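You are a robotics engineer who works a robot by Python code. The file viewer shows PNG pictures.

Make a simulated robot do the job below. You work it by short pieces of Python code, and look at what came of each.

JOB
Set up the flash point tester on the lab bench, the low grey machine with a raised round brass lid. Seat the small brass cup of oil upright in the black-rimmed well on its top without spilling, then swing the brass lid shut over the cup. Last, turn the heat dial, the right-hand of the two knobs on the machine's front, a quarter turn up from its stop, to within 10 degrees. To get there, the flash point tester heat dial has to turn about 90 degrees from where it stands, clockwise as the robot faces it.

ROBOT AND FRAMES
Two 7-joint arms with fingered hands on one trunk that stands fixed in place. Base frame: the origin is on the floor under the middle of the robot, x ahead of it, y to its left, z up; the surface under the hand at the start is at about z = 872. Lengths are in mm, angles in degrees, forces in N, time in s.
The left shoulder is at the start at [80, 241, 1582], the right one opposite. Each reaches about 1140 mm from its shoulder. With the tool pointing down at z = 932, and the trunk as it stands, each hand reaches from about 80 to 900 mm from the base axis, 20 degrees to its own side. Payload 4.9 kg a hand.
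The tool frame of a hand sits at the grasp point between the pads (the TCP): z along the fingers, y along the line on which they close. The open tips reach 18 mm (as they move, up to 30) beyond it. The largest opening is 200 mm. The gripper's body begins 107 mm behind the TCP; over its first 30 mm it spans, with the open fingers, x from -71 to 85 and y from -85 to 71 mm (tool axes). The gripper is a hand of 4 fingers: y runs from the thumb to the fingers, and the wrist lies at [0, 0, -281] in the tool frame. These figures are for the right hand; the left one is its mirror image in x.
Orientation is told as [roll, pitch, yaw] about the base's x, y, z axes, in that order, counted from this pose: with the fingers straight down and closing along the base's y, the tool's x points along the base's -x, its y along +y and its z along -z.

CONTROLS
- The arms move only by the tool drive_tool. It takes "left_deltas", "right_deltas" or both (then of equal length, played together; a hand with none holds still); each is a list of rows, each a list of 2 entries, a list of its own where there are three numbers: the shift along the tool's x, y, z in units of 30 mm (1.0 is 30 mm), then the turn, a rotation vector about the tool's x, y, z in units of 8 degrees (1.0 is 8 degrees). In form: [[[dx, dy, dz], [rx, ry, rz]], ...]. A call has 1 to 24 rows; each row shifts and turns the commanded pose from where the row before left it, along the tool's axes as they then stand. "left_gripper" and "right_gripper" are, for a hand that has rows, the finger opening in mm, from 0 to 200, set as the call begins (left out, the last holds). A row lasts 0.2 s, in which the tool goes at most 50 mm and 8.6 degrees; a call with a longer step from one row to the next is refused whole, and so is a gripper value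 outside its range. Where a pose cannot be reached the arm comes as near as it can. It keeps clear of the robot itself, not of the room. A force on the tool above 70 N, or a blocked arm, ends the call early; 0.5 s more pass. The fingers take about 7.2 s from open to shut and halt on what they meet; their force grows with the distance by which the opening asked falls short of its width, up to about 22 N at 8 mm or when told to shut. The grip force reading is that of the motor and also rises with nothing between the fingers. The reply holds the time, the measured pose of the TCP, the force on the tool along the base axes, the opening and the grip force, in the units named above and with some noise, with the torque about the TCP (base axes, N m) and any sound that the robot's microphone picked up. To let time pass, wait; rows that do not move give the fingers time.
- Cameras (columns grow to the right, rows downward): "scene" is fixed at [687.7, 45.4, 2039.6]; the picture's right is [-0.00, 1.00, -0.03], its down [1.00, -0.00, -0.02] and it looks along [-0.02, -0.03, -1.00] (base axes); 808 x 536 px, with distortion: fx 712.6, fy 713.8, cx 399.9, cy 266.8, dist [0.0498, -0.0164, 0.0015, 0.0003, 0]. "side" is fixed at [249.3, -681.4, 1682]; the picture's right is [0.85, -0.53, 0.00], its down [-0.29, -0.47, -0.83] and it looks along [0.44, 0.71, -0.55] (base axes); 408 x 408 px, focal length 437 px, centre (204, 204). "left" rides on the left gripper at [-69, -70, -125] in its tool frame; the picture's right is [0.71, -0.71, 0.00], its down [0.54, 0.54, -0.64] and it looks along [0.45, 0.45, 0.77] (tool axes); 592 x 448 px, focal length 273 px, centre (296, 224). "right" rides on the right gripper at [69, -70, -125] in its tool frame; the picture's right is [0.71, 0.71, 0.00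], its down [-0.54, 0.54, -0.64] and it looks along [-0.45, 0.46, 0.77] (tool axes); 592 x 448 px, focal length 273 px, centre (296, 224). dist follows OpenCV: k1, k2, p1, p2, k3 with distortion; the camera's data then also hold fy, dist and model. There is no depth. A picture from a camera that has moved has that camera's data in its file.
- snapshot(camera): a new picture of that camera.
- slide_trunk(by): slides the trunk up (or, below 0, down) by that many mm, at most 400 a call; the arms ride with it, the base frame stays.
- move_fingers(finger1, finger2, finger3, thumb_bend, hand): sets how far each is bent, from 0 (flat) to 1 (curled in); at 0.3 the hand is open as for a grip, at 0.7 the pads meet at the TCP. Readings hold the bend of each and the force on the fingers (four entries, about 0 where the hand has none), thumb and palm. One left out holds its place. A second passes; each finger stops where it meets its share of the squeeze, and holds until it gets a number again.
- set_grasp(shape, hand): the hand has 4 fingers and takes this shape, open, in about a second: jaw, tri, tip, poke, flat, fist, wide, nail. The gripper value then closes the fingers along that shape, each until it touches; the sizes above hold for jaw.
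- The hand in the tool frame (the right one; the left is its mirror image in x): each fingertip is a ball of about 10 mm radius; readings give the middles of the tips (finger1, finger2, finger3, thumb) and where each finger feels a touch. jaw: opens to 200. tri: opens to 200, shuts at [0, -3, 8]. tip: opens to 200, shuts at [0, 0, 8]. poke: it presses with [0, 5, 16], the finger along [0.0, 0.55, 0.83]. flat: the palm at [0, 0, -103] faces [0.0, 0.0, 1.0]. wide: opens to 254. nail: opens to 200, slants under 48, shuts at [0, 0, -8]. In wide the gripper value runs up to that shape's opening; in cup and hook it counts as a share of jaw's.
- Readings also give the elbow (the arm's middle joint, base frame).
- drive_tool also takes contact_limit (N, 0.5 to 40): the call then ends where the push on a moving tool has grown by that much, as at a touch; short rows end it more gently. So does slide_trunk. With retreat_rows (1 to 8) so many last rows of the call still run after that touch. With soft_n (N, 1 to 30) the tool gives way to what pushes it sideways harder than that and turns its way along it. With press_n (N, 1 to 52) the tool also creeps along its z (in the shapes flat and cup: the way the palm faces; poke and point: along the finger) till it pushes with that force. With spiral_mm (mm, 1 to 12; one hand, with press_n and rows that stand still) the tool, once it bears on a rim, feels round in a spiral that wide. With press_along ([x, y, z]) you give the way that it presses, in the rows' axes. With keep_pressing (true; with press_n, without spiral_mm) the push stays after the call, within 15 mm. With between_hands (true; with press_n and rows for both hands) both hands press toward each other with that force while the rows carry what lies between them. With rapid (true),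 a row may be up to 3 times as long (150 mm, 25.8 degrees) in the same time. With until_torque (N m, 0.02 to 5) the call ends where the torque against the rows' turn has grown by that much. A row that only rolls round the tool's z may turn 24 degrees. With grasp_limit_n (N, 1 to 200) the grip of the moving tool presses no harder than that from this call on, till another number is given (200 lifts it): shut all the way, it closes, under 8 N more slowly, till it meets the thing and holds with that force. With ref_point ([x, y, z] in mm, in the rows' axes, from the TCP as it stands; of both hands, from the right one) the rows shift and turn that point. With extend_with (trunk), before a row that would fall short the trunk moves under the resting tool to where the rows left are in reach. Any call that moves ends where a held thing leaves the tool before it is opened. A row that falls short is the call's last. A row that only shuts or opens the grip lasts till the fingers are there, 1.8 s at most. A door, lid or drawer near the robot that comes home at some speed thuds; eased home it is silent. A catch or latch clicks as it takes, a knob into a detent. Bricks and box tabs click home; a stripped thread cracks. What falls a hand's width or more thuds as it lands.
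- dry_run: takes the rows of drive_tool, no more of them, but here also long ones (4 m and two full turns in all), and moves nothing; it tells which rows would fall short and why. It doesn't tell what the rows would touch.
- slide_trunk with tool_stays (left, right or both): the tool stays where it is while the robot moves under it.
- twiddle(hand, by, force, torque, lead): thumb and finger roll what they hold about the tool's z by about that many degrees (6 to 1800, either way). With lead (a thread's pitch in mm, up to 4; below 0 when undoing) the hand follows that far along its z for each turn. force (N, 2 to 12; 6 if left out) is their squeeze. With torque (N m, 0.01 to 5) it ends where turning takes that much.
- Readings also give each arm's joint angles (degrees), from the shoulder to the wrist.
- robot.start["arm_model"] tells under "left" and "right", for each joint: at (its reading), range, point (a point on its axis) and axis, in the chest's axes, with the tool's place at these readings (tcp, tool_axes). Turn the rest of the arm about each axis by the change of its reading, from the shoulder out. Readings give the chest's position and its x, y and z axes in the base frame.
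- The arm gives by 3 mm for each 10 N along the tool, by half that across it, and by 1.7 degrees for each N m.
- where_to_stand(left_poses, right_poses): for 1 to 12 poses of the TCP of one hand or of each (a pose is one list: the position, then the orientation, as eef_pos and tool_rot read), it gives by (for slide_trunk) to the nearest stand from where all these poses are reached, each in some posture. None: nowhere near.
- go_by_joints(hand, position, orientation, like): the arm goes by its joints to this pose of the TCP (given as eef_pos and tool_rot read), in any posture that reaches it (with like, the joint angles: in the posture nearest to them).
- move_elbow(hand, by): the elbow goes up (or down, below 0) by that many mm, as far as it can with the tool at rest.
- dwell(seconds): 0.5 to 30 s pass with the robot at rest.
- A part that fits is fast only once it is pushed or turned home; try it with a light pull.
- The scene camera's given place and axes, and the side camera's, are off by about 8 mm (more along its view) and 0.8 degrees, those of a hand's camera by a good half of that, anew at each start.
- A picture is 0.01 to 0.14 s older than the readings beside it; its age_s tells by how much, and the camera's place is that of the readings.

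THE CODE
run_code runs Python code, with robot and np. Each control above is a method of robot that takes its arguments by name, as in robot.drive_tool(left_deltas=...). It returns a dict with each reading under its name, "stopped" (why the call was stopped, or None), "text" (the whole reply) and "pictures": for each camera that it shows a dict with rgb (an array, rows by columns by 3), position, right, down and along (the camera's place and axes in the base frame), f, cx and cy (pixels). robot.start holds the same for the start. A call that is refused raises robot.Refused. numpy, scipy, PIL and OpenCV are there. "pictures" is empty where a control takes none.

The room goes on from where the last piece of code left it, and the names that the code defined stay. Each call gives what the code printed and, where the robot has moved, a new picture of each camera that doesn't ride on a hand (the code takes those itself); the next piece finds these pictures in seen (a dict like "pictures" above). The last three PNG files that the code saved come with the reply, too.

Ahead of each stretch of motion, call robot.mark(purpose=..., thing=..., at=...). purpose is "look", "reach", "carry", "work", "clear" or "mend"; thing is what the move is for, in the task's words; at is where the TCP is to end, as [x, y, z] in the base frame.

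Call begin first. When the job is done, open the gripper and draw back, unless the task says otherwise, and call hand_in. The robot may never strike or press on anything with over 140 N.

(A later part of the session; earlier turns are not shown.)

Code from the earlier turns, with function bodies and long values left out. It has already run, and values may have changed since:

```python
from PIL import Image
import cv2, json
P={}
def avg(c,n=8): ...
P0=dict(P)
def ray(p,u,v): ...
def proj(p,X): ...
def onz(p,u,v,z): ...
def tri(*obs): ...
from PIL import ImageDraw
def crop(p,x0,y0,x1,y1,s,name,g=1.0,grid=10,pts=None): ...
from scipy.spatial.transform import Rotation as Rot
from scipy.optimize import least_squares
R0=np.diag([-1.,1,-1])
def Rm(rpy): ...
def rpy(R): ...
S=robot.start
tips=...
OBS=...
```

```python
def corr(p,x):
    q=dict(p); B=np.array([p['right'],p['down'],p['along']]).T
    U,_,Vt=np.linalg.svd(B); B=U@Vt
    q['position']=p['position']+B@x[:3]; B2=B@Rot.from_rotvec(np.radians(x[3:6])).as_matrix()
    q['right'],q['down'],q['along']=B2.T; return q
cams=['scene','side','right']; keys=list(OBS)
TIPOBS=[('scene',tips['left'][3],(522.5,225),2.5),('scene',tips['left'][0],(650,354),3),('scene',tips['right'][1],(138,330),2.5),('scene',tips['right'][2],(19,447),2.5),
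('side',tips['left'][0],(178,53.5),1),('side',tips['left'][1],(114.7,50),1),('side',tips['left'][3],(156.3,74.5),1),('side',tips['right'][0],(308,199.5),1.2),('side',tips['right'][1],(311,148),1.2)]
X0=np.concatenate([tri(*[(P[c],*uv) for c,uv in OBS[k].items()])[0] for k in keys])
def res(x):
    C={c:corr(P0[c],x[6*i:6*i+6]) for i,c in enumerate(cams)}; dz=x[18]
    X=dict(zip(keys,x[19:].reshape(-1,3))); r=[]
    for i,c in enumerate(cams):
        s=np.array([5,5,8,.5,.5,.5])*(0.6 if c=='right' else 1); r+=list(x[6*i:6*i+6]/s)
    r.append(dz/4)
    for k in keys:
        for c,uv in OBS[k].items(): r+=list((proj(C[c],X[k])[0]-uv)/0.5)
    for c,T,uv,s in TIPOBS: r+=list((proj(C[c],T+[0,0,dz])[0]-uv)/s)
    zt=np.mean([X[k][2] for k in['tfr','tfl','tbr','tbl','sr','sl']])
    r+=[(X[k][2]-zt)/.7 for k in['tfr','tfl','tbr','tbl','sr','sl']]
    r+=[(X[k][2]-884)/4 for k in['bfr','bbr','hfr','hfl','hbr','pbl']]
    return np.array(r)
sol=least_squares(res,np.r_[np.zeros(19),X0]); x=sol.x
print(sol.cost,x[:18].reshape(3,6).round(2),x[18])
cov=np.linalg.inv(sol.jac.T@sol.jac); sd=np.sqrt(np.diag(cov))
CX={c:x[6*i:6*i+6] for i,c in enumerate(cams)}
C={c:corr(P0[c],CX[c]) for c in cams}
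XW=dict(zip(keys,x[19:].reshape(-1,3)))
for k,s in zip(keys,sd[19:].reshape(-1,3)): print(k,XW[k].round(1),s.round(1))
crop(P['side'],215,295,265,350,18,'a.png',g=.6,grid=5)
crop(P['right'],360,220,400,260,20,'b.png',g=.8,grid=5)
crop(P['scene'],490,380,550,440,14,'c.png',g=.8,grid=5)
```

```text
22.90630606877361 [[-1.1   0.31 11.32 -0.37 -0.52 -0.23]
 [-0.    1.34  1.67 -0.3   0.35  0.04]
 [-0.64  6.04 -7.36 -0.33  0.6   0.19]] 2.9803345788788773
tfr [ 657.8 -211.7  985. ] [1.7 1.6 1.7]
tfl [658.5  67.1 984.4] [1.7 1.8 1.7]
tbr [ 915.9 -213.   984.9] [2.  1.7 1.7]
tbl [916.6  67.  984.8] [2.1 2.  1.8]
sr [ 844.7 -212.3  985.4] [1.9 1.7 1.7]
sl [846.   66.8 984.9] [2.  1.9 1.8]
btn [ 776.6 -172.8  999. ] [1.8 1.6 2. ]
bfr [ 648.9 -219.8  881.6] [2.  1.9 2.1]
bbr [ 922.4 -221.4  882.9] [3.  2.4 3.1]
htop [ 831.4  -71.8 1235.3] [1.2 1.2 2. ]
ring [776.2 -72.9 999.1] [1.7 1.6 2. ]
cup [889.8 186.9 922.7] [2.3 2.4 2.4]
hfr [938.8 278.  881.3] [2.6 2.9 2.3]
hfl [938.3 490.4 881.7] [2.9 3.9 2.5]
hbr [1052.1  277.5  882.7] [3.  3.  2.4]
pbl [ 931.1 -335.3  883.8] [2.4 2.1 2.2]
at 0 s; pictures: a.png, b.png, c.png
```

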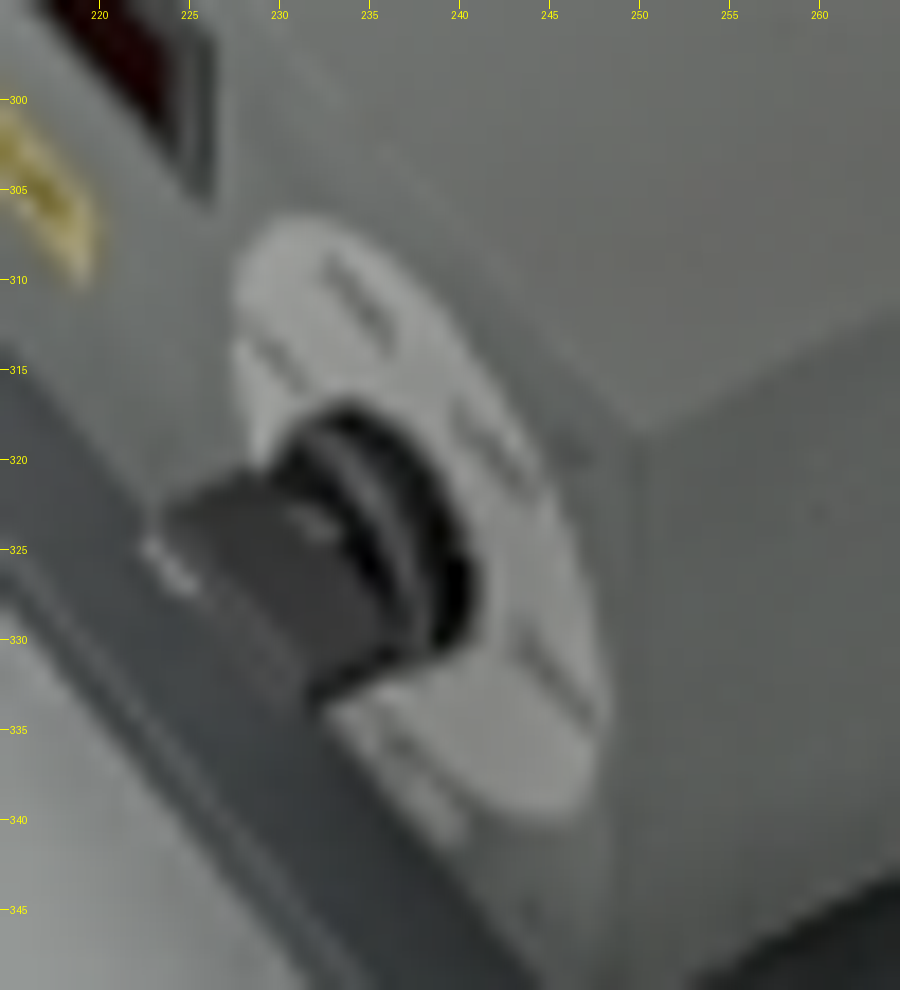

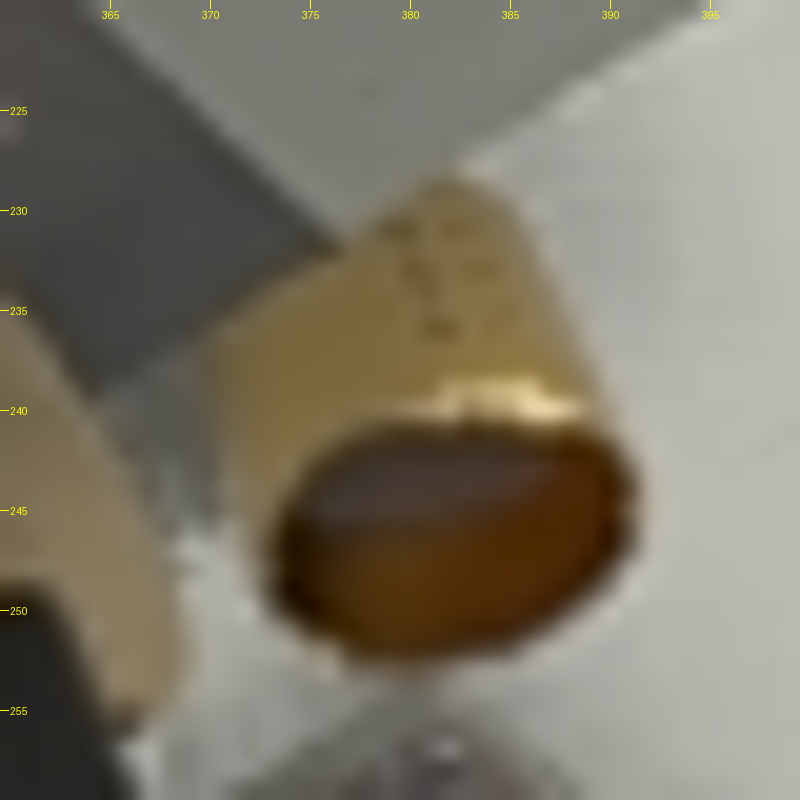

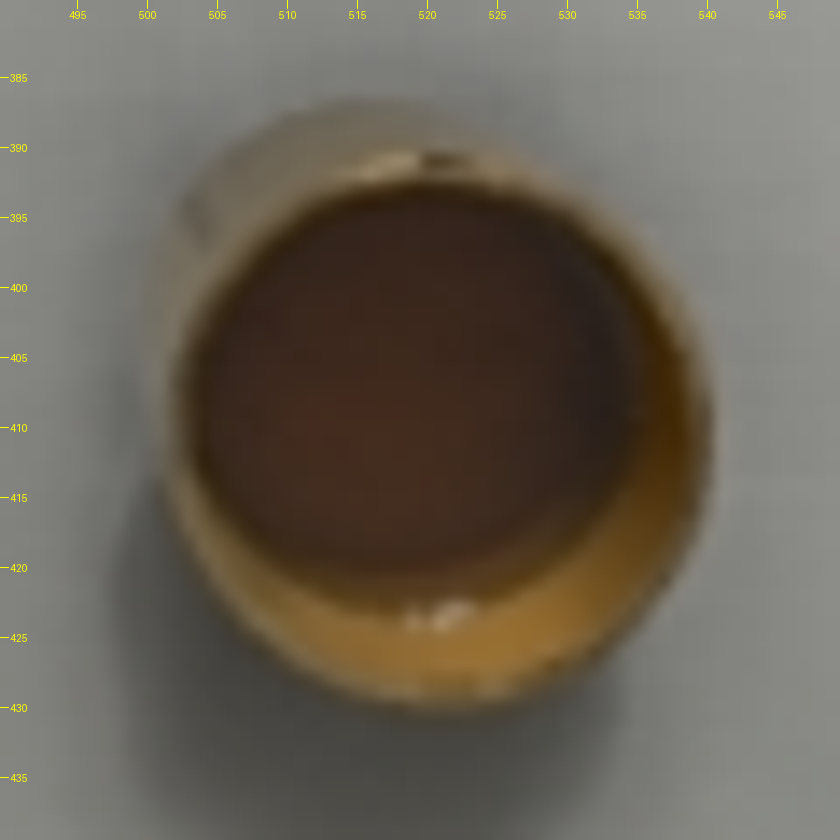

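```python
def sc(X,Y): return (C['scene'],X/5+240-.5,Y/5+225-.5)
def si(X,Y): return (C['side'],X/6+160-.5,Y/6+150-.5)
def ri(X,Y): return (C['right'],X/5+260-.5,Y/5+50-.5)
def onx(p,u,v,x):
    o,d=ray(p,u,v); return o+d*(x-o[0])/d[0]
def ony(p,u,v,y):
    o,d=ray(p,u,v); return o+d*(y-o[1])/d[1]
np.set_printoptions(suppress=True,precision=1,linewidth=160)
print('post fr',tri(sc(450,810),si(735,525),ri(415,795)))
print('post fl',tri(sc(587,810),si(672,478),ri(474,845)))
print('post br',tri(si(770,508),ri(387,820)))
print('disc',tri(sc(485,865),si(730,341)))
print('hbot',tri(si(735,265),ri(497,1005)))
print('disc edges',onz(*sc(330,865),1112),onz(*sc(640,865),1112))
print('handle edges',onz(*sc(386,912),1235),onz(*sc(454,912),1235))
print('ring',[onz(*sc(*a),999) for a in [(415,572),(660,572),(538,449),(538,694),(711,572),(538,748),(538,397)]])
print('knob face centre',onx(C['side'],237.9,323.2,657.5))
print('knob',[onz(*sc(*a),937) for a in [(190,66),(296,66),(190,122),(296,122),(190,155),(298,155)]])
print('knob R',tri(sc(190,68),ri(660,160),(C['side'],231.7,332.5)),tri(sc(295,68),ri(704,219),(C['side'],223.2,322.8)))
print('bench edge',[onz(C['scene'],u,v,872) for u,v in[(200,161.5),(400,162.5),(600,163.5)]])
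print('cup',[onz(C['scene'],u,v,923) for u,v in[(501,410.5),(540.8,410.5),(521,390.3),(521,430.6)]],onz(C['scene'],516,386.4,872))
print('beaker',tri((C['scene'],510.5,281),(C['side'],176,229)))
print('heater top',tri((C['scene'],627.5,506),(C['side'],232.5,127)))
def pose(tilt,yaw):  # tilt: fingers lean toward +x
    return Rot.from_euler('y',-tilt,degrees=True).as_matrix()@Rot.from_euler('z',yaw,degrees=True).as_matrix()@R0
for yaw in(-45,-135):
    o=list(rpy(pose(12,yaw)))
    print(robot.where_to_stand(left_poses=[[890,187,915]+o,[890,187,1080]+o,[776,-73,1080]+o,[776,-73,1028]+o])['text'])
```

```text
post fr (array([ 838.8,  -91.6, 1042.4]), [np.float64(0.4), np.float64(1.0), np.float64(1.2)])
post fl (array([ 838. ,  -53.3, 1042.2]), [np.float64(0.5), np.float64(1.0), np.float64(1.0)])
post br (array([ 856.3,  -90.5, 1043. ]), [np.float64(0.0), np.float64(0.0)])
disc (array([ 840.9,  -72.4, 1118. ]), [np.float64(0.3), np.float64(0.3)])
hbot (array([ 835.6,  -76. , 1156.3]), [np.float64(0.1), np.float64(0.1)])
disc edges [ 842. -113. 1112.] [ 841.3  -33.1 1112. ]
handle edges [ 831.6  -79.4 1235. ] [ 831.4  -64.2 1235. ]
ring [array([ 776.6, -108.4,  999. ]), array([776.2, -37.3, 999. ]), array([741. , -72.9, 999. ]), array([811.5, -72.5, 999. ]), array([776. , -22.6, 999. ]), array([827. , -72.3, 999. ]), array([725.9, -73. , 999. ])]
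knob face centre [ 657.5 -172.7  933.1]
knob [array([ 627. , -188.3,  937. ]), array([ 626.9, -155.5,  937. ]), array([ 644.2, -188.2,  937. ]), array([ 644.1, -155.4,  937. ]), array([ 654.4, -188.1,  937. ]), array([ 654.3, -154.7,  937. ])]
knob R (array([ 628.1, -188.8,  937.7]), [np.float64(0.8), np.float64(0.4), np.float64(1.1)]) (array([ 627.7, -157.1,  936.2]), [np.float64(1.2), np.float64(1.4), np.float64(1.4)])
bench edge [array([ 498.9, -330.5,  872. ]), array([500.6,  -2.4, 872. ]), array([503.4, 318.4, 872. ])]
cup [array([890.2, 156.4, 923. ]), array([889.2, 216.8, 923. ]), array([859. , 186.9, 923. ]), array([920.2, 186.7, 923. ])] [860.9 185.5 872. ]
beaker (array([692. , 166.7, 958.7]), [np.float64(0.2), np.float64(0.2)])
heater top (array([ 956.5,  283.8, 1153.5]), [np.float64(2.1), np.float64(2.1)])
by: -300.0
by: -300.0
at 0 s; pictures: scene, side
```

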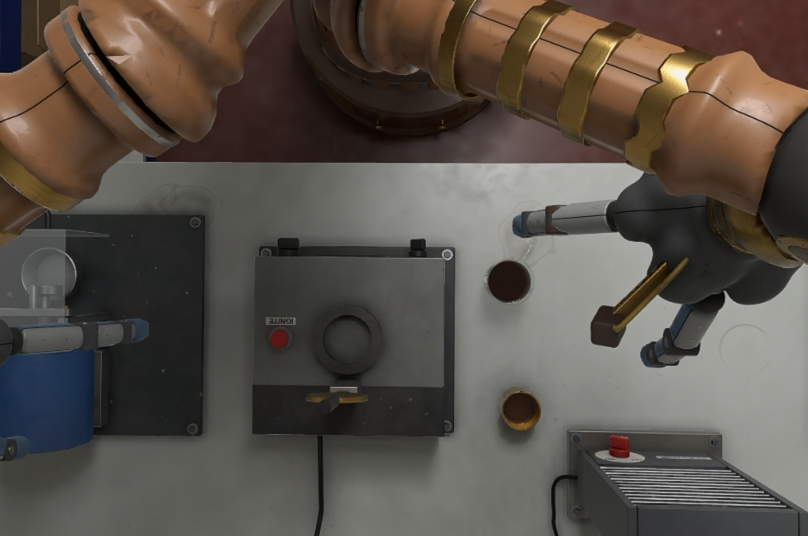

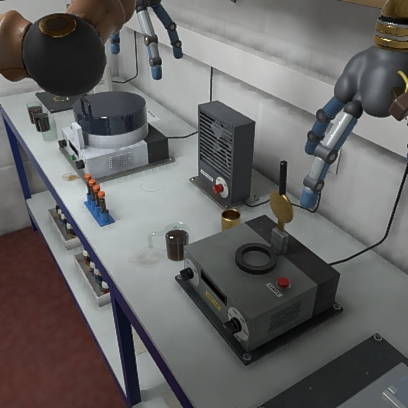

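```python
AM=robot.start['arm_model']
def state(): return robot.snapshot(camera='side')
s=state(); print(s['text'][:1500])
def cur(h,s=None):
    s=s or state(); return np.array(s[h+'_eef_pos'],float),Rm(s[h+'_tool_rot'])
def rows_from(p,R,poses):
    rows=[]
    for q,Q in poses:
        q=np.array(q,float)
        rows.append([list(map(float,R.T@(q-p)/30)),list(map(float,Rot.from_matrix(R.T@Q).as_rotvec(degrees=True)/8))]); p,R=q,Q
    return rows
p,R=cur('left',S)
for yaw in(-45,-135,135):
  for tilt in (12,):
    Q=pose(tilt,yaw)
    r=robot.dry_run(left_deltas=rows_from(p,R,[([860,187,1060],Q),([890,187,915],Q),([890,187,1080],Q),([770,-73,1080],Q),([776,-73,1028],Q)]))
    print(yaw,tilt,r['text'])
```

```text
taken
-45 12 every row is in reach
left fingertips at the last pose, as now bent (base frame): [[853.0, -150.0, 1038.0], [853.0, 5.0, 1038.0], [701.0, 5.0, 1005.0], [701.0, -151.0, 1006.0]]
-135 12 every row is in reach
left fingertips at the last pose, as now bent (base frame): [[701.0, -151.0, 1006.0], [853.0, -150.0, 1038.0], [853.0, 5.0, 1038.0], [701.0, 5.0, 1005.0]]
135 12 left hand would fall short: row 1, 2, 3, 4, 5 (row 1: the arm would meet the other arm; short by 35.0 mm and 11.0 degrees; another posture of the arm reaches the last pose; with extend_with the robot looks for a place from which the rows are in reach)
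left fingertips at the last pose, as now bent (base frame): [[701.0, 5.0, 1005.0], [701.0, -151.0, 1006.0], [853.0, -150.0, 1038.0], [853.0, 5.0, 1038.0]]
at 0 s; pictures: scene, side
```

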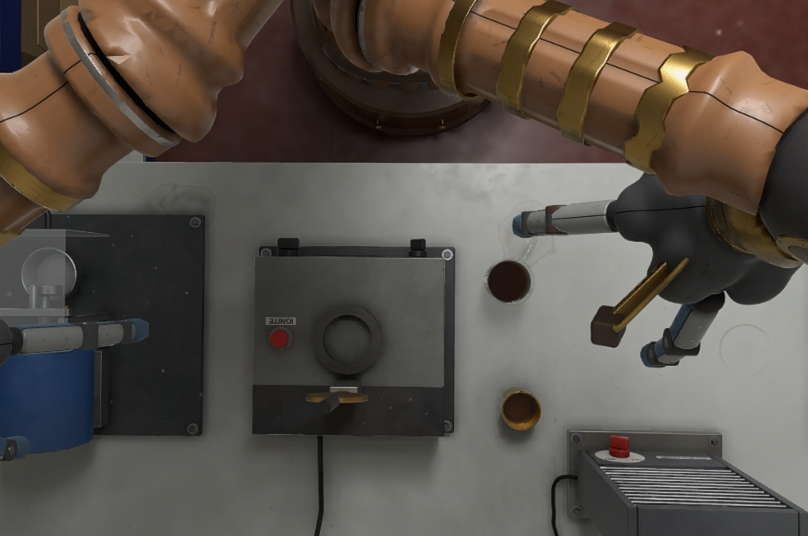

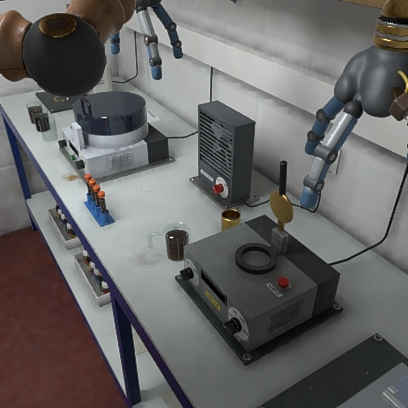

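```python
print(list(s.keys()))
H=np.array([847,-72.5,1045.]); D=np.array([637.5,-172.3,933.])
def u(phi): return np.array([-np.cos(np.radians(phi)),0,np.sin(np.radians(phi))])
def Rx(a): return Rot.from_euler('x',a,degrees=True).as_matrix()
def dialpose(a,yaw,th=21,back=0):
    Q=Rx(a)@pose(90-th,yaw); return (D-Q[:,2]*(17+back),Q)
p,R=cur('left',S)
for yaw in(-45,-135):
    Q=pose(13,yaw)
    path=[([860,187,1060],Q),([886,187,928],Q),([886,187,1080],Q),([770,-73,1080],Q),([772,-73,1041],Q),([740,-73,1270],Q)]
    path+=[(H+u(f)*190,pose(90-f,yaw)) for f in(85,60,30,0)]
    print('L lid',yaw,robot.dry_run(left_deltas=rows_from(p,R,path))['text'])
    path+=[(H+u(0)*250,pose(90,yaw)),dialpose(-45,yaw,back=50),dialpose(-45,yaw),dialpose(0,yaw),dialpose(45,yaw)]
    print('L dial',yaw,robot.dry_run(left_deltas=rows_from(p,R,path))['text'])
p,R=cur('right',S)
for yaw in(-45,45):
    path=[(H+u(85)*270,pose(5,yaw))]+[(H+u(f)*190,pose(90-f,yaw)) for f in(85,60,30,0)]
    path+=[(H+u(0)*250,pose(90,yaw)),dialpose(-45,yaw,back=50),dialpose(-45,yaw),dialpose(0,yaw),dialpose(45,yaw)]
    print('R lid+dial',yaw,robot.dry_run(right_deltas=rows_from(p,R,path))['text'])
    print('R dial',yaw,robot.dry_run(right_deltas=rows_from(p,R,path[-4:]))['text'])
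```

```text
['stopped', 'text', 'taken', 'pictures']
L lid -45 left hand would fall short: row 10 (row 10: the arm would meet the robot's body; short by 85.0 mm and 25.0 degrees; another posture of the arm reaches the last pose; with extend_with the robot looks for a place from which the rows are in reach)
left fingertips at the last pose, as now bent (base frame): [[664.0, -150.0, 1124.0], [664.0, 6.0, 1124.0], [664.0, 5.0, 968.0], [664.0, -150.0, 969.0]]
L dial -45 left hand would fall short: row 10, 15 (row 10: the arm would meet the robot's body; short by 85.0 mm and 25.0 degrees; another posture of the arm reaches the last pose; with extend_with the robot looks for a place from which the rows are in reach)
left fingertips at the last pose, as now bent (base frame): [[656.0, -281.0, 933.0], [656.0, -171.0, 1043.0], [600.0, -68.0, 940.0], [600.0, -179.0, 831.0]]
L lid -135 every row is in reach
left fingertips at the last pose, as now bent (base frame): [[664.0, -150.0, 969.0], [664.0, -150.0, 1124.0], [664.0, 6.0, 1124.0], [664.0, 5.0, 968.0]]
L dial -135 every row is in reach
left fingertips at the last pose, as now bent (base frame): [[600.0, -179.0, 831.0], [656.0, -281.0, 933.0], [656.0, -171.0, 1043.0], [600.0, -68.0, 940.0]]
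R lid+dial -45 right hand would fall short: row 3, 4, 5, 6, 7, 8, 9, 10 (row 3: the arm would meet the other arm; short by 27.0 mm and 8.0 degrees; another posture of the arm reaches the last pose; with extend_with the robot looks for a place from which the rows are in reach)
right fingertips at the last pose, as now bent (base frame): [[601.0, -68.0, 940.0], [656.0, -169.0, 1041.0], [656.0, -278.0, 932.0], [601.0, -177.0, 830.0]]
R dial -45 right hand would fall short: row 1, 2, 3, 4 (row 1: the arm would meet the other arm; short by 290.0 mm and 46.0 degrees; another posture of the arm reaches the last pose; with extend_with the robot looks for a place from which the rows are in reach)
right fingertips at the last pose, as now bent (base frame): [[601.0, -68.0, 940.0], [656.0, -169.0, 1042.0], [656.0, -278.0, 932.0], [601.0, -177.0, 830.0]]
R lid+dial 45 right hand would fall short: row 3, 4, 5, 6, 7, 8, 9, 10 (row 3: the arm would meet the other arm; short by 21.0 mm and 6.0 degrees; another posture of the arm reaches the last pose; with extend_with the robot looks for a place from which the rows are in reach)
right fingertips at the last pose, as now bent (base frame): [[601.0, -177.0, 830.0], [601.0, -68.0, 940.0], [656.0, -169.0, 1041.0], [657.0, -279.0, 932.0]]
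R dial 45 right hand would fall short: row 1, 2, 3, 4 (row 1: the arm would meet the other arm; short by 310.0 mm and 67.0 degrees; another posture of the arm reaches the last pose; with extend_with the robot looks for a place from which the rows are in reach)
right fingertips at the last pose, as now bent (base frame): [[601.0, -177.0, 831.0], [601.0, -68.0, 940.0], [656.0, -169.0, 1042.0], [657.0, -279.0, 932.0]]
at 0 s; pictures: scene, side
```

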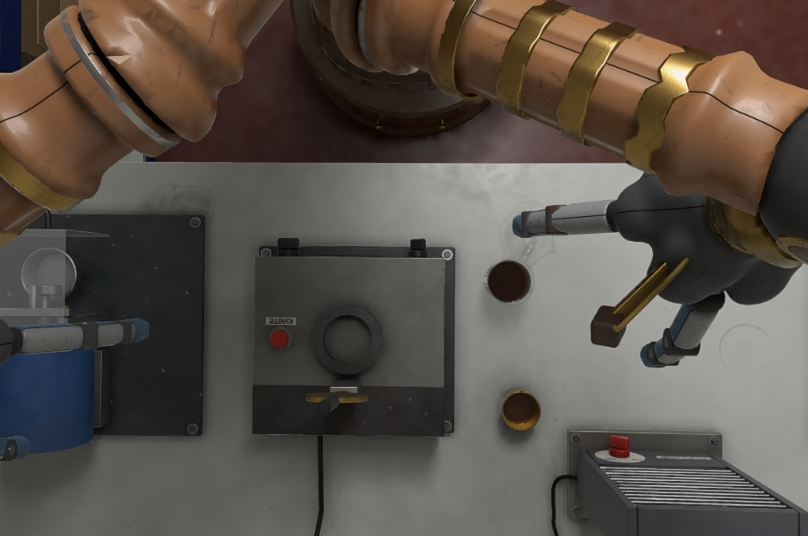

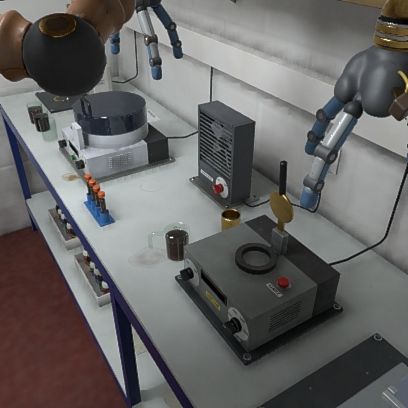

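```python
p,R=cur('left',S)
for y0,y1,y2 in[(-45,-45,-45),(-45,-45,45),(-45,45,45),(-45,-45,0),(-135,-45,45),(-135,-135,45)]:
    Q=pose(13,y0)
    path=[([860,187,1060],Q),([886,187,928],Q),([886,187,1080],Q),([770,-73,1080],Q),([772,-73,1041],Q),([740,-73,1270],Q)]
    path+=[(H+u(f)*190,pose(13+56*(85-f)/85,y1)) for f in(85,60,30,0)]
    path+=[(H+u(0)*250,pose(69,y1)),dialpose(-45,y2,back=50),dialpose(-45,y2),dialpose(0,y2),dialpose(45,y2)]
    print(y0,y1,y2,robot.dry_run(left_deltas=rows_from(p,R,path))['text'].split('\n')[0])
def fk(h,q,ch=None):
    ch=ch or S
    m=AM[h]; Rr=np.eye(3); t=np.zeros(3); pts=[]
    for i in range(7):
        a=np.array(m['axis'][i]); a/=np.linalg.norm(a); pt=np.array(m['point'][i]); pts.append(Rr@pt+t)
        Ri=Rot.from_rotvec(a*np.radians(q[i]-m['at'][i])).as_matrix()
        t=Rr@(pt-Ri@pt)+t; Rr=Rr@Ri
    A=np.array(ch['chest axes']).T; c=np.array(ch['chest position'])
    return A@(Rr@np.array(m['tcp'])+t)+c, A@Rr@np.array(m['tool_axes']).T, np.array(pts)@A.T+c
print(fk('left',S['left_joint angles']))
def ik(h,pos,Q,q0,w=0.02,ch=None):
    lo,hi=np.array(AM[h]['range']).T; q0=np.clip(q0,lo+.1,hi-.1)
    def f(q):
        a,b,_=fk(h,q,ch); return np.r_[a-pos,5*Rot.from_matrix(b@Q.T).as_rotvec(degrees=True),w*(q-q0)]
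    s=least_squares(f,q0,bounds=(lo,hi)); return s.x,np.linalg.norm(s.fun[:6])
y0,y1,y2=-45,-45,45
Q=pose(13,y0)
path=[([860,187,1060],Q),([886,187,928],Q),([886,187,1080],Q),([770,-73,1080],Q),([772,-73,1041],Q),([740,-73,1270],Q)]
path+=[(H+u(f)*190,pose(13+56*(85-f)/85,y1)) for f in(85,60,30,0)]
path+=[(H+u(0)*250,pose(69,y1)),dialpose(-45,y2,back=50),dialpose(-45,y2),dialpose(0,y2),dialpose(45,y2)]
q=np.array(S['left_joint angles'])
for a,b in path:
    q,e=ik('left',np.array(a),b,q); print(np.array(a),q,round(e,1),fk('left',q)[2][3])
```

```text
-45 -45 -45 left hand would fall short: row 10, 15 (row 10: the arm would meet the robot's body; short by 43.0 mm and 9.0 degrees; another posture of the arm reaches the last pose; with extend_with the robot looks for a place from which the rows are in reach)
-45 -45 45 left hand would fall short: row 10 (row 10: the arm would meet the robot's body; short by 43.0 mm and 9.0 degrees; another posture of the arm reaches the last pose; with extend_with the robot looks for a place from which the rows are in reach)
-45 45 45 left hand would fall short: row 10 (row 10: the arm would meet the robot's body; short by 46.0 mm and 10.0 degrees; another posture of the arm reaches the last pose; with extend_with the robot looks for a place from which the rows are in reach)
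-45 -45 0 left hand would fall short: row 10 (row 10: the arm would meet the robot's body; short by 43.0 mm and 9.0 degrees; another posture of the arm reaches the last pose; with extend_with the robot looks for a place from which the rows are in reach)
-135 -45 45 left hand would fall short: row 10 (row 10: the arm would meet the robot's body; short by 42.0 mm and 9.0 degrees; another posture of the arm reaches the last pose; with extend_with the robot looks for a place from which the rows are in reach)
-135 -135 45 every row is in reach
(array([ 634.1,  239.5, 1407.9]), array([[-1.,  0.,  0.],
       [-0.,  1.,  0.],
       [-0.,  0., -1.]]), array([[  79.3,  241.2, 1691.3],
       [  79.3,  241.2, 1581. ],
       [ 168.1,  143.9, 1555.7],
       [ 405.7,  -59.6, 1512.7],
       [ 502.9,   22.2, 1567.7],
       [ 633.1,  239.5, 1688.6],
       [ 633.3,  239.5, 1618.6]]))
[ 860  187 1060] [-38.2  61.1  79.8  67.6 -53.5 -76.1  16.7] 0.0 [ 415.1   29.1 1371.4]
[886 187 928] [-25.3  57.3  78.1  40.  -55.6 -59.9  27.4] 0.0 [ 440.9  115.  1346.4]
[ 886  187 1080] [-34.7  63.8  78.1  62.2 -55.8 -75.8  18.9] 0.0 [ 435.3   44.  1391. ]
[ 770  -73 1080] [-63.5  61.8  81.2  73.8 -58.7 -77.   36.6] 0.0 [ 293.2  -95.8 1375.1]
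[ 772  -73 1041] [-62.3  59.8  82.1  69.9 -57.6 -73.6  38.2] 0.0 [ 296.8  -84.4 1361.1]
[ 740  -73 1270] [-68.   72.2  74.3  88.1 -67.7 -91.7  30.2] 0.0 [ 277.5 -141.5 1454.8]
[ 830.4  -72.5 1234.3] [-55.8  73.6  74.1  67.9 -66.8 -85.1  36.7] 0.0 [ 355.2  -93.9 1465.8]
[ 752.   -72.5 1209.5] [-76.4  61.   77.7  96.9 -54.8 -75.5  31.2] 0.0 [ 211.8 -133.7 1372.2]
[ 682.5  -72.5 1140. ] [-101.1   44.9   92.2  109.7  -41.9  -53.3   39.4] 0.0 [  59.4  -75.5 1263.2]
[ 657.   -72.5 1045. ] [-107.    53.9  120.3   98.9   22.6   -9.1  -28. ] 0.1 [  11.5 -103.2 1300.9]
[ 597.   -72.5 1045. ] [-107.    65.4  131.9  104.2   62.7  -17.7  -75.8] 0.0 [  -6.6 -145.6 1369.5]
[ 575.  -155.3  950. ] [-92.   65.4 147.   85.4  70.4 -49.3  33.1] 0.0 [  88.  -151.4 1363.1]
[ 621.6 -168.   937.3] [-86.6  63.1 143.5  77.8  69.9 -46.9  30.1] 0.0 [ 126.8 -140.4 1349.1]
[ 621.6 -172.3  939.1] [-83.6  70.1 147.   74.1  89.7 -37.9 -37.9] 0.0 [ 147.  -162.3 1395.8]
[ 621.6 -176.6  937.3] [ -80.1   65.   147.    54.2  122.1  -51.5 -113.1] 0.0 [ 168.8 -139.8 1360.7]
at 0 s; pictures: scene, side
```

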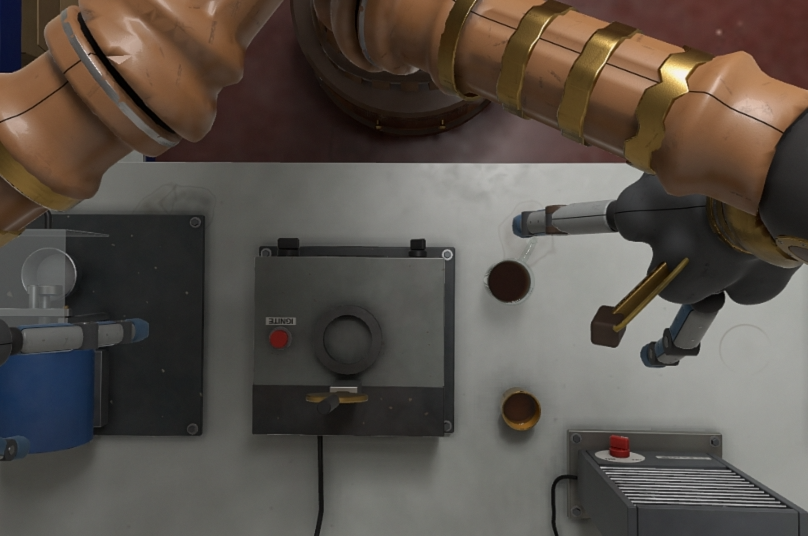

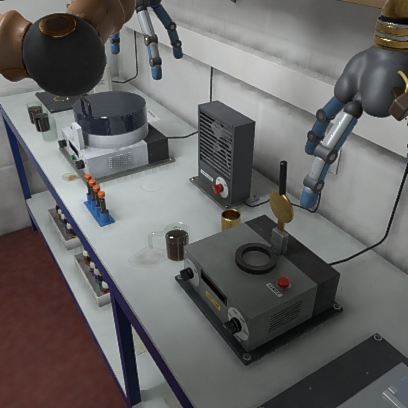

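```python
q0=np.array(S['left_joint angles'])
for like in([20,60,-60,70,45,-80,60],[10,50,-30,70,25,-90,50],[0,45,0,70,0,-95,40]):
  for tgt in([800,187,1180],):
    q,e=ik('left',np.array(tgt),pose(13,-45),np.array(like,float)); print('end',q,round(e,1))
    for t in np.linspace(0,1,6):
        a,b,pt=fk('left',q0+(q-q0)*t); print('   ',a,b[:,2]*100,pt[3])
    for a,b in path:
        q,e=ik('left',np.array(a),b,q); print(np.array(a),q,round(e,1),fk('left',q)[2][3])
```

```text
end [  32.3   52.6  -61.2   89.    40.4 -101.4   81. ] 0.0
    [ 634.1  239.5 1407.9] [   0.4    0.  -100. ] [ 405.7  -59.6 1512.7]
    [ 762.   315.  1566.1] [ 49.5  21.9 -84.1] [ 466.8   34.8 1486.4]
    [ 839.9  295.2 1671.6] [ 74.6  29.3 -59.8] [ 497.1  135.9 1454.5]
    [ 896.7  222.8 1628. ] [ 80.2  20.6 -56.1] [ 497.   236.6 1416.1]
    [ 901.9  179.2 1433.6] [ 64.1   9.4 -76.2] [ 466.9  329.7 1372.2]
    [ 800.  187. 1180.] [ 22.5  -0.  -97.4] [ 409.3  407.1 1325.6]
[ 860  187 1060] [ 25.8  51.9 -62.3  67.6  38.1 -84.6  74.6] 0.0 [ 423.   366.3 1320.5]
[886 187 928] [ 14.6  52.1 -60.9  40.   40.  -65.   67.2] 0.0 [ 442.   298.4 1322.4]
[ 886  187 1080] [ 22.8  55.5 -60.9  62.2  40.2 -83.7  73.1] 0.0 [ 443.7  355.1 1344.6]
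[ 770  -73 1080] [  6.2  51.2 -63.2  73.8  34.3 -91.6  98.1] 0.0 [ 441.4  243.5 1315.4]
[ 772  -73 1041] [  5.5  49.7 -64.   70.   33.2 -87.4  97.2] 0.0 [ 434.3  237.9 1306. ]
[ 740  -73 1270] [   6.5   60.   -57.    88.1   42.2 -110.8  103.7] 0.0 [ 479.4  251.7 1377.3]
[ 830.4  -72.5 1234.3] [  2.3  64.4 -56.5  68.   41.7 -99.2  94.4] 0.0 [ 493.6  223.  1408.6]
[ 752.   -72.5 1209.5] [ 12.2  52.3 -67.   96.9  24.2 -99.7 106.1] 0.0 [ 442.8  281.  1320.3]
[ 682.5  -72.5 1140. ] [ 23.6  42.4 -90.4 109.7  -4.2 -92.  117.9] 0.0 [ 372.3  324.1 1251. ]
[ 657.   -72.5 1045. ] [  26.8   39.8 -112.1   98.9  -32.8  -83.8  139.9] 0.0 [ 341.6  330.6 1227.6]
[ 597.   -72.5 1045. ] [  29.1   38.1 -118.1  104.2  -35.9  -89.8  140.4] 0.0 [ 324.5  336.  1216.9]
[ 575.  -155.3  950. ] [ 49.2 -32.8 -60.   85.5  -7.9   5.4 160.6] 0.0 [ -40.6   47.4 1194. ]
[ 621.6 -168.   937.3] [ 60.8 -30.2 -69.8  77.8  -8.1   6.4 160.5] 0.0 [   9.8   36.6 1187.3]
[ 621.6 -172.3  939.1] [ 77.6 -53.1 -58.   74.1 -32.3  14.9 114.6] 0.0 [  39.8 -102.6 1294.7]
[ 621.6 -176.6  937.3] [ 93.  -60.  -46.2  54.3 -36.5  45.1  59.1] 0.0 [ 128.5 -129.5 1332.2]
end [  15.3   40.   -29.9   89.    17.5 -110.7   63.9] 0.0
    [ 634.1  239.5 1407.9] [   0.4    0.  -100. ] [ 405.7  -59.6 1512.7]
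    [ 739.   300.9 1490.7] [ 34.6  17.7 -92.1] [ 451.1   18.1 1464.2]
    [ 813.9  305.4 1533.9] [ 53.9  26.4 -80. ] [ 471.7  100.4 1414. ]
    [ 863.2  270.2 1490.8] [ 59.3  23.6 -77. ] [ 466.9  180.4 1362.5]
    [ 867.2  226.6 1358.6] [ 49.3  13.6 -86. ] [ 438.   250.9 1310.9]
    [ 800.  187. 1180.] [ 22.5  -0.  -97.4] [ 388.5  304.6 1261.5]
[ 860  187 1060] [ 12.3  41.6 -30.5  67.6  16.6 -91.7  61. ] 0.0 [ 400.   290.  1270.4]
[886 187 928] [  6.4  45.8 -29.8  40.   18.1 -69.6  58.1] 0.0 [ 425.2  259.2 1295.2]
[ 886  187 1080] [ 10.7  46.  -29.6  62.2  17.9 -90.7  60.5] 0.0 [ 424.   285.5 1296.5]
[ 770  -73 1080] [ -7.   40.5 -33.5  73.8  13.6 -97.9  83.9] 0.0 [ 390.7  179.9 1263.3]
[ 772  -73 1041] [ -7.3  39.4 -33.9  70.   13.  -93.2  83.7] 0.0 [ 384.2  178.8 1257.2]
[ 740  -73 1270] [   1.8   54.9  -47.4   88.1   33.2 -115.    97.8] 0.0 [ 462.3  222.8 1347.2]
[ 830.4  -72.5 1234.3] [  -1.4   60.4  -46.7   68.    33.  -102.5   90. ] 0.0 [ 481.3  201.6 1384.7]
[ 752.   -72.5 1209.5] [   7.6   45.7  -56.8   96.9   16.2 -102.4   98.4] 0.0 [ 417.   251.3 1285.2]
[ 682.5  -72.5 1140. ] [ 21.9  30.7 -79.7 109.7 -12.5 -90.2 105.4] 0.0 [ 312.3  291.  1200.3]
[ 657.   -72.5 1045. ] [  32.6   30.4 -107.6   98.9  -39.8  -77.5  131.2] 0.0 [ 282.4  324.4 1189.2]
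[ 597.   -72.5 1045. ] [  36.8   29.8 -116.5  104.2  -42.5  -83.4  132.6] 0.0 [ 266.5  334.9 1183.7]
[ 575.  -155.3  950. ] [ 49.2 -32.9 -60.   85.5  -8.3   5.4 161. ] 0.0 [ -40.6   47.2 1194.1]
[ 621.6 -168.   937.3] [ 60.9 -30.2 -69.7  77.8  -8.5   6.4 160.9] 0.0 [   9.8   36.3 1187.4]
[ 621.6 -172.3  939.1] [ 77.6 -53.1 -58.   74.1 -32.7  14.9 114.8] 0.0 [  40.  -102.9 1295.1]
[ 621.6 -176.6  937.3] [ 93.  -60.  -46.1  54.3 -36.7  45.1  59.2] 0.0 [ 128.9 -129.7 1332.5]
end [  -4.9   36.6    0.3   89.    -1.3 -112.6   49. ] 0.0
    [ 634.1  239.5 1407.9] [   0.4    0.  -100. ] [ 405.7  -59.6 1512.7]
    [ 718.8  278.2 1439.3] [ 23.7  13.1 -96.3] [ 434.2   -3.9 1455.9]
    [ 784.5  283.8 1444.7] [ 38.1  19.8 -90.3] [ 446.2   56.  1399.9]
    [ 827.7  262.9 1402.6] [ 43.4  18.8 -88.1] [ 440.5  115.6 1345.6]
    [ 837.4  227.9 1309. ] [ 38.4  11.5 -91.6] [ 417.4  170.3 1294.1]
    [ 800.  187. 1180.] [ 22.5   0.  -97.4] [ 378.3  215.7 1246.9]
[ 860  187 1060] [ -4.6  38.7   0.4  67.6  -1.2 -93.3  49. ] 0.0 [ 390.1  216.8 1257.8]
[886 187 928] [ -4.3  43.8   0.4  40.   -1.2 -70.9  49.3] 0.0 [ 418.   215.9 1287.2]
[ 886  187 1080] [ -4.4  43.2   0.4  62.2  -1.2 -92.4  48.9] 0.0 [ 415.   215.8 1283.8]
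[ 770  -73 1080] [-24.2  36.8  -3.9  73.8  -3.7 -99.   71.7] 0.0 [ 352.7  115.2 1247.7]
[ 772  -73 1041] [-24.2  35.8  -3.9  70.   -3.7 -94.2  72. ] 0.0 [ 347.5  117.6 1242.7]
[ 740  -73 1270] [ -49.3   49.6   33.2   88.1  -33.2 -115.    49.6] 0.0 [ 333.3  -18.9 1317.4]
[ 830.4  -72.5 1234.3] [ -41.8   56.2   33.4   68.   -32.2 -102.8   51.7] 0.0 [ 385.7   -2.4 1360.9]
[ 752.   -72.5 1209.5] [-53.5  36.1  32.2  96.9 -29.1 -97.4  55.1] 0.0 [ 270.6   19.8 1240.3]
[ 682.5  -72.5 1140. ] [-62.9  11.9  27.5 109.7 -31.2 -77.2  73.6] 0.0 [ 154.9  135.5 1151.1]
[ 657.   -72.5 1045. ] [-67.8  -1.5  22.4  98.9 -55.9 -53.  107.3] 0.0 [ 103.9  222.8 1133. ]
[ 597.   -72.5 1045. ] [-70.7  -6.9  17.7 104.2 -58.1 -59.7 112.2] 0.0 [  86.3  259.3 1132.3]
[ 575.  -155.3  950. ] [ 49.  -32.7 -60.   85.5  -6.2   5.4 159. ] 0.0 [ -40.5   48.2 1193.5]
[ 621.6 -168.   937.3] [ 60.7 -30.1 -69.9  77.8  -6.4   6.4 159. ] 0.0 [   9.9   37.5 1186.8]
[ 621.6 -172.3  939.1] [ 77.4 -52.8 -58.3  74.1 -30.9  14.7 113.5] 0.0 [  38.9 -101.4 1293.3]
[ 621.6 -176.6  937.3] [ 92.7 -59.7 -46.8  54.3 -35.5  44.9  58.6] 0.0 [ 126.9 -128.8 1330.8]
at 0 s; pictures: none, as the robot has not moved
```

```python
p,R=cur('left',S)
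for y0,y1,y2 in[(-45,-45,45),(-45,45,45),(-135,-135,45)]:
  for te in(40,50,60):
    Q=pose(13,y0)
    path=[([860,187,1060],Q),([886,187,928],Q),([886,187,1080],Q),([770,-73,1080],Q),([772,-73,1041],Q),([740,-73,1270],Q)]
    path+=[(H+u(f)*190,pose(10+(te-10)*(85-f)/85,y1)) for f in(85,70,55,40,25,10,0)]
    path+=[(H+u(0)*190-50*pose(te,y1)[:,2],pose(te,y1)),dialpose(-45,y2,back=50),dialpose(-45,y2),dialpose(0,y2),dialpose(45,y2),dialpose(45,y2,back=60)]
    print(y0,y1,y2,te,robot.dry_run(left_deltas=rows_from(p,R,path))['text'].split('\n')[0])
```

```text
-45 -45 45 40 every row is in reach
-45 -45 45 50 left hand would fall short: row 14 (row 14: the arm would meet the robot's body; short by 27.0 mm and 0.0 degrees; another posture of the arm reaches the last pose; with extend_with the robot looks for a place from which the rows are in reach)
-45 -45 45 60 left hand would fall short: row 13 (row 13: the arm would meet the robot's body; short by 18.0 mm and 3.0 degrees; another posture of the arm reaches the last pose; with extend_with the robot looks for a place from which the rows are in reach)
-45 45 45 40 left hand would fall short: row 15 (row 15: the arm would meet the robot's body; short by 148.0 mm and 48.0 degrees; another posture of the arm reaches the last pose; with extend_with the robot looks for a place from which the rows are in reach)
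-45 45 45 50 left hand would fall short: row 14, 15, 16, 17, 18, 19 (row 14: the arm would meet the robot's body; short by 31.0 mm and 0.0 degrees; another posture of the arm reaches the last pose; with extend_with the robot looks for a place from which the rows are in reach)
-45 45 45 60 left hand would fall short: row 13, 15 (row 13: the arm would meet the robot's body; short by 17.0 mm and 3.0 degrees; another posture of the arm reaches the last pose; with extend_with the robot looks for a place from which the rows are in reach)
-135 -135 45 40 every row is in reach
-135 -135 45 50 every row is in reach
-135 -135 45 60 every row is in reach
at 0 s; pictures: scene, side
```

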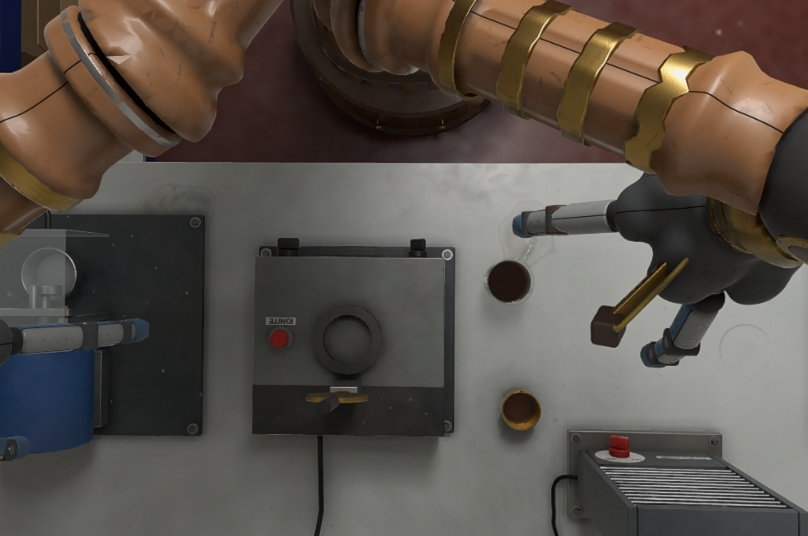

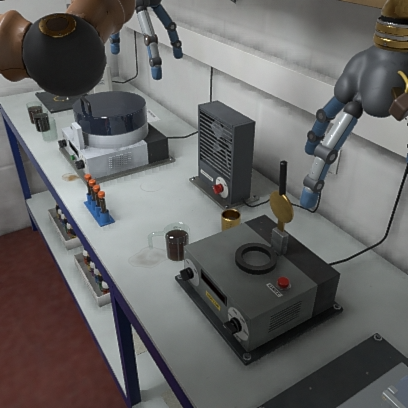

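```python
from scipy.spatial.transform import Slerp
LAST=dict(S)
def show(r,h='left'):
    for k in['stopped','t',h+'_eef_pos',h+'_tool_rot',h+'_ft_force',h+'_wrist_torque',h+'_finger_gap',h+'_grasp_force',h+'_bend',h+'_finger forces',h+'_fingertips',h+'_joint angles',h+'_elbow','chest position']:
        print(k,r.get(k))
    for k in r:
        if k not in S: print('+',k,r[k])
def prof(n,a=0.25):
    t=(np.arange(n*20)+.5)/(n*20); v=np.minimum(1,np.minimum(t,1-t)/a); v=np.sin(v*np.pi/2); c=np.cumsum(v); return (c/c[-1])[19::20]
def line(p,R,q,Q,n,a=.25):
    sl=Slerp([0,1],Rot.from_matrix([R,Q])); return [(p+(np.array(q)-p)*s,sl(min(s,1)).as_matrix()) for s in prof(n,a)]
def drive(poses,start=None,**k):
    global LAST
    p,R=start or cur('left',LAST)
    r=robot.drive_tool(left_deltas=rows_from(p,R,poses),**k); LAST=r; return r
QC=pose(11,-135); zc=QC[:,2]
CUP=np.array([889.8,186.8,872.])
G=CUP+[0,0,37]-zc*19
pre=G-zc*70
p,R=cur('left',S)
po=line(p,R,pre,QC,21)
print(robot.dry_run(left_deltas=rows_from(p,R,po+[(G,QC)]))['text'])
robot.mark(purpose='reach',thing='brass cup of oil',at=list(map(float,G)))
r=drive(po,left_gripper=95); show(r); print(pre,rpy(QC), r['pictures'].keys())
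P1={c:avg(c,6) for c in['scene','side','left','right']}; S1=r
crop(P1['left'],0,0,592,448,2,'a.png',g=.7,grid=20)
crop(P1['right'],0,0,592,448,2,'b.png',g=.7,grid=20)
```

```text
every row is in reach
left fingertips at the last pose, as now bent (base frame): [[810.0, 109.0, 906.0], [963.0, 109.0, 936.0], [963.0, 265.0, 935.0], [810.0, 265.0, 906.0]]
stopped None
t 5.3
left_eef_pos [873.0, 187.1, 996.8]
left_tool_rot [7.9, 7.6, -134.2]
left_ft_force [0.5, -0.2, 0.2]
left_wrist_torque [0.02, 0.0, 0.01]
left_finger_gap 94.9
left_grasp_force 0.0
left_bend [0.51, 0.51, 0.51, 0.51]
left_finger forces [0.1, 0.0, 0.1, 0.1, 0.1, 0.0]
left_fingertips [[-56.3, 0.1, 8.2], [0.0, 57.2, 8.6], [56.9, -0.3, 7.5], [-0.2, -56.7, 7.8]]
left_joint angles [-33.2, 58.1, 77.2, 57.1, -51.9, -72.3, -68.3]
left_elbow [423.5, 66.9, 1355.1]
chest position [8.4, -0.1, 1581.2]
+ left joints allow a turn about the tool's z of [110.0, -240.0]
[872.8 186.8 996.4] [   7.8    7.8 -134.5] dict_keys([])
at 5 s; pictures: scene, side, a.png, b.png
```

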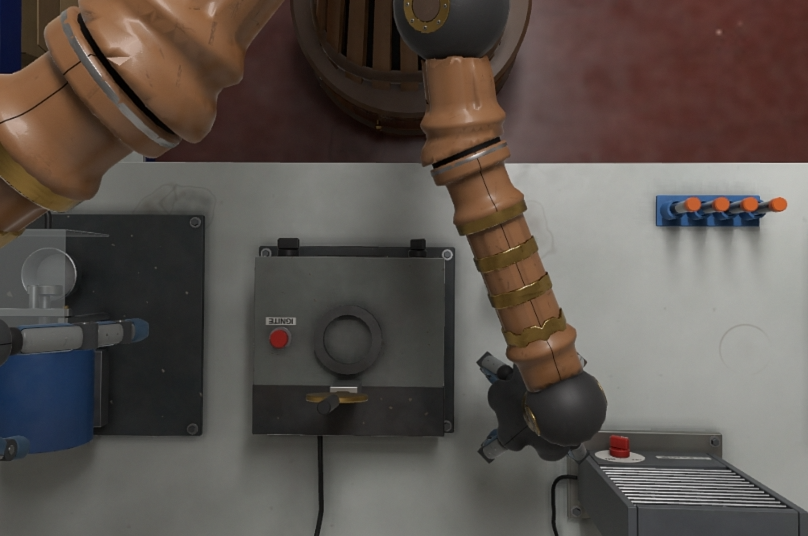

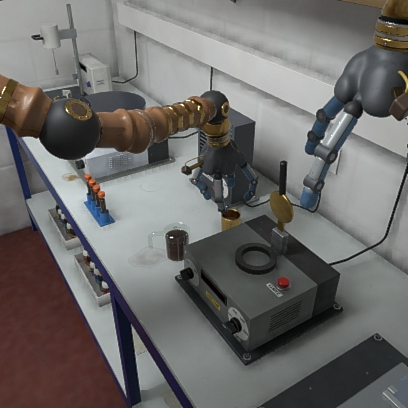

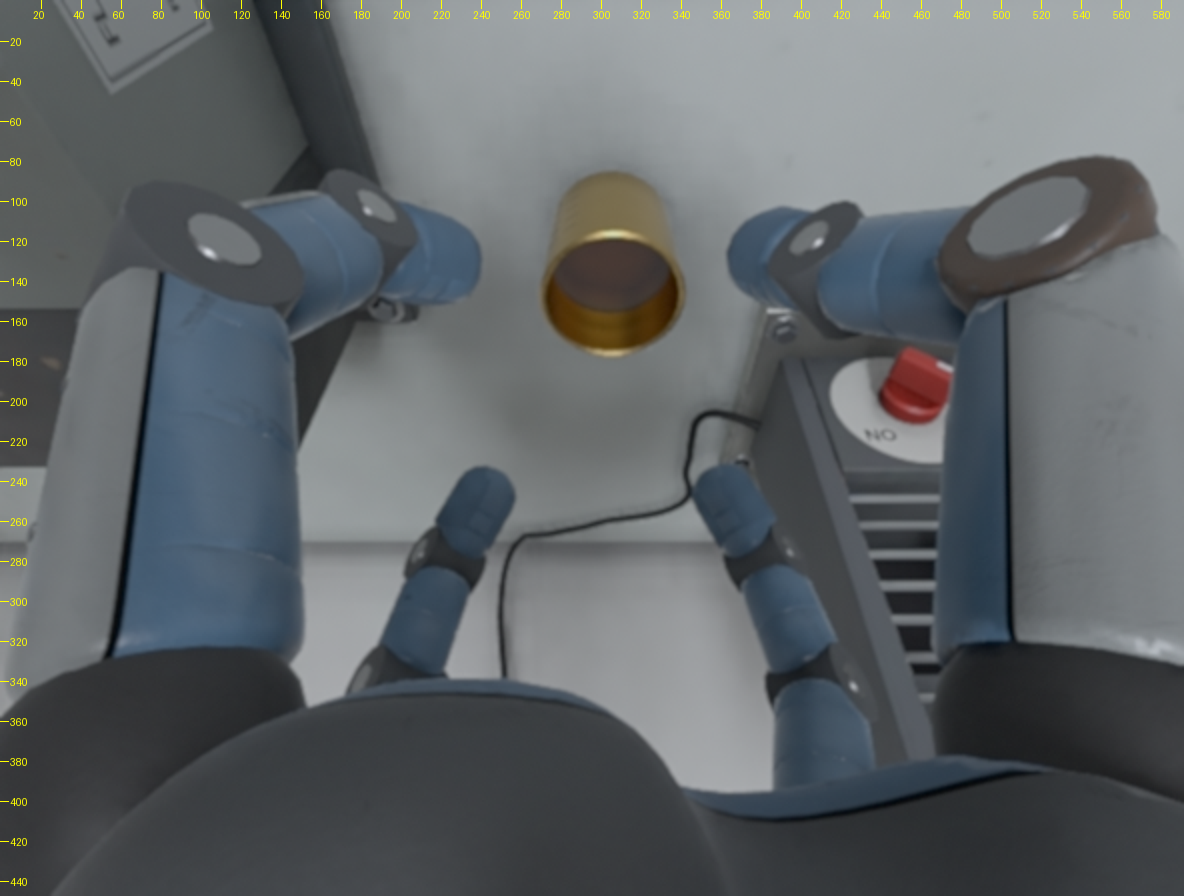

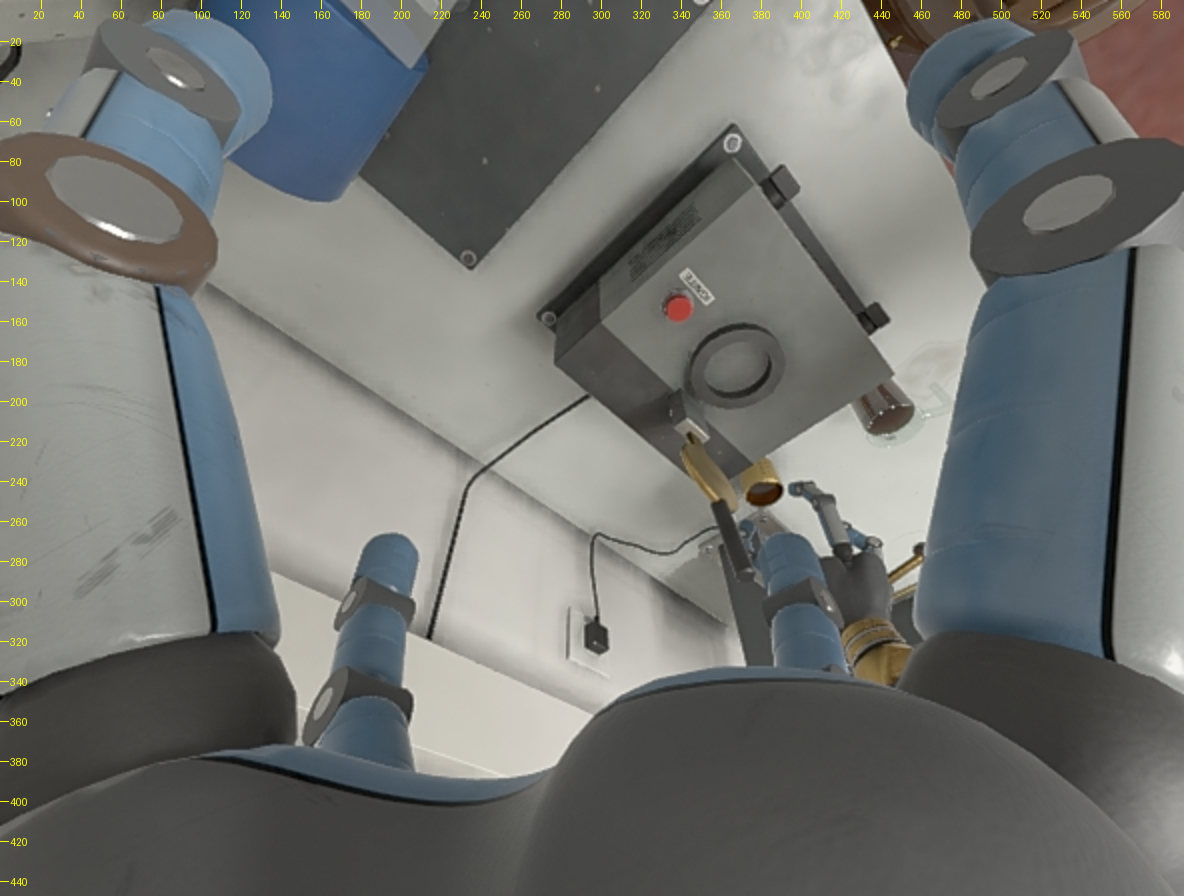

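```python
def circ(c,r,n=36,ax='z'):
    t=np.linspace(0,2*np.pi,n,endpoint=False)
    return np.array(c)+r*(np.c_[np.cos(t),np.sin(t),0*t] if ax=='z' else np.c_[0*t,np.cos(t),np.sin(t)])
def tipsw(r,h='left'):
    p,R=cur(h,r); return np.array(r[h+'_fingertips'])@R.T+p
L=P1['left']
pts=np.vstack([circ(CUP+[0,0,51],30.5),circ(CUP,30.5),tipsw(S1),[XW[k] for k in['hfr','hbr','tbl','sl']]])
crop(L,150,70,450,300,4,'a.png',g=.7,grid=10,pts=proj(L,pts))
print(proj(L,tipsw(S1)),proj(L,[XW[k] for k in['hfr','hbr','tbl','sl']]))
Cs=corr(P1['side'],CX['side'])
crop(Cs,170,120,270,240,10,'b.png',g=.7,grid=10,pts=proj(Cs,tipsw(S1)))
Cc=corr(P1['scene'],CX['scene'])
crop(Cc,460,330,620,480,7,'c.png',g=.7,grid=10,pts=proj(Cc,tipsw(S1)))
```

```text
[[217.  144.2]
 [237.4 252.8]
 [352.8 253.6]
 [372.7 143.8]] [[383.  173.3]
 [361.7 238.7]
 [131.4 240.7]
 [ 69.7 163.7]]
at 5 s; pictures: a.png, b.png, c.png
```

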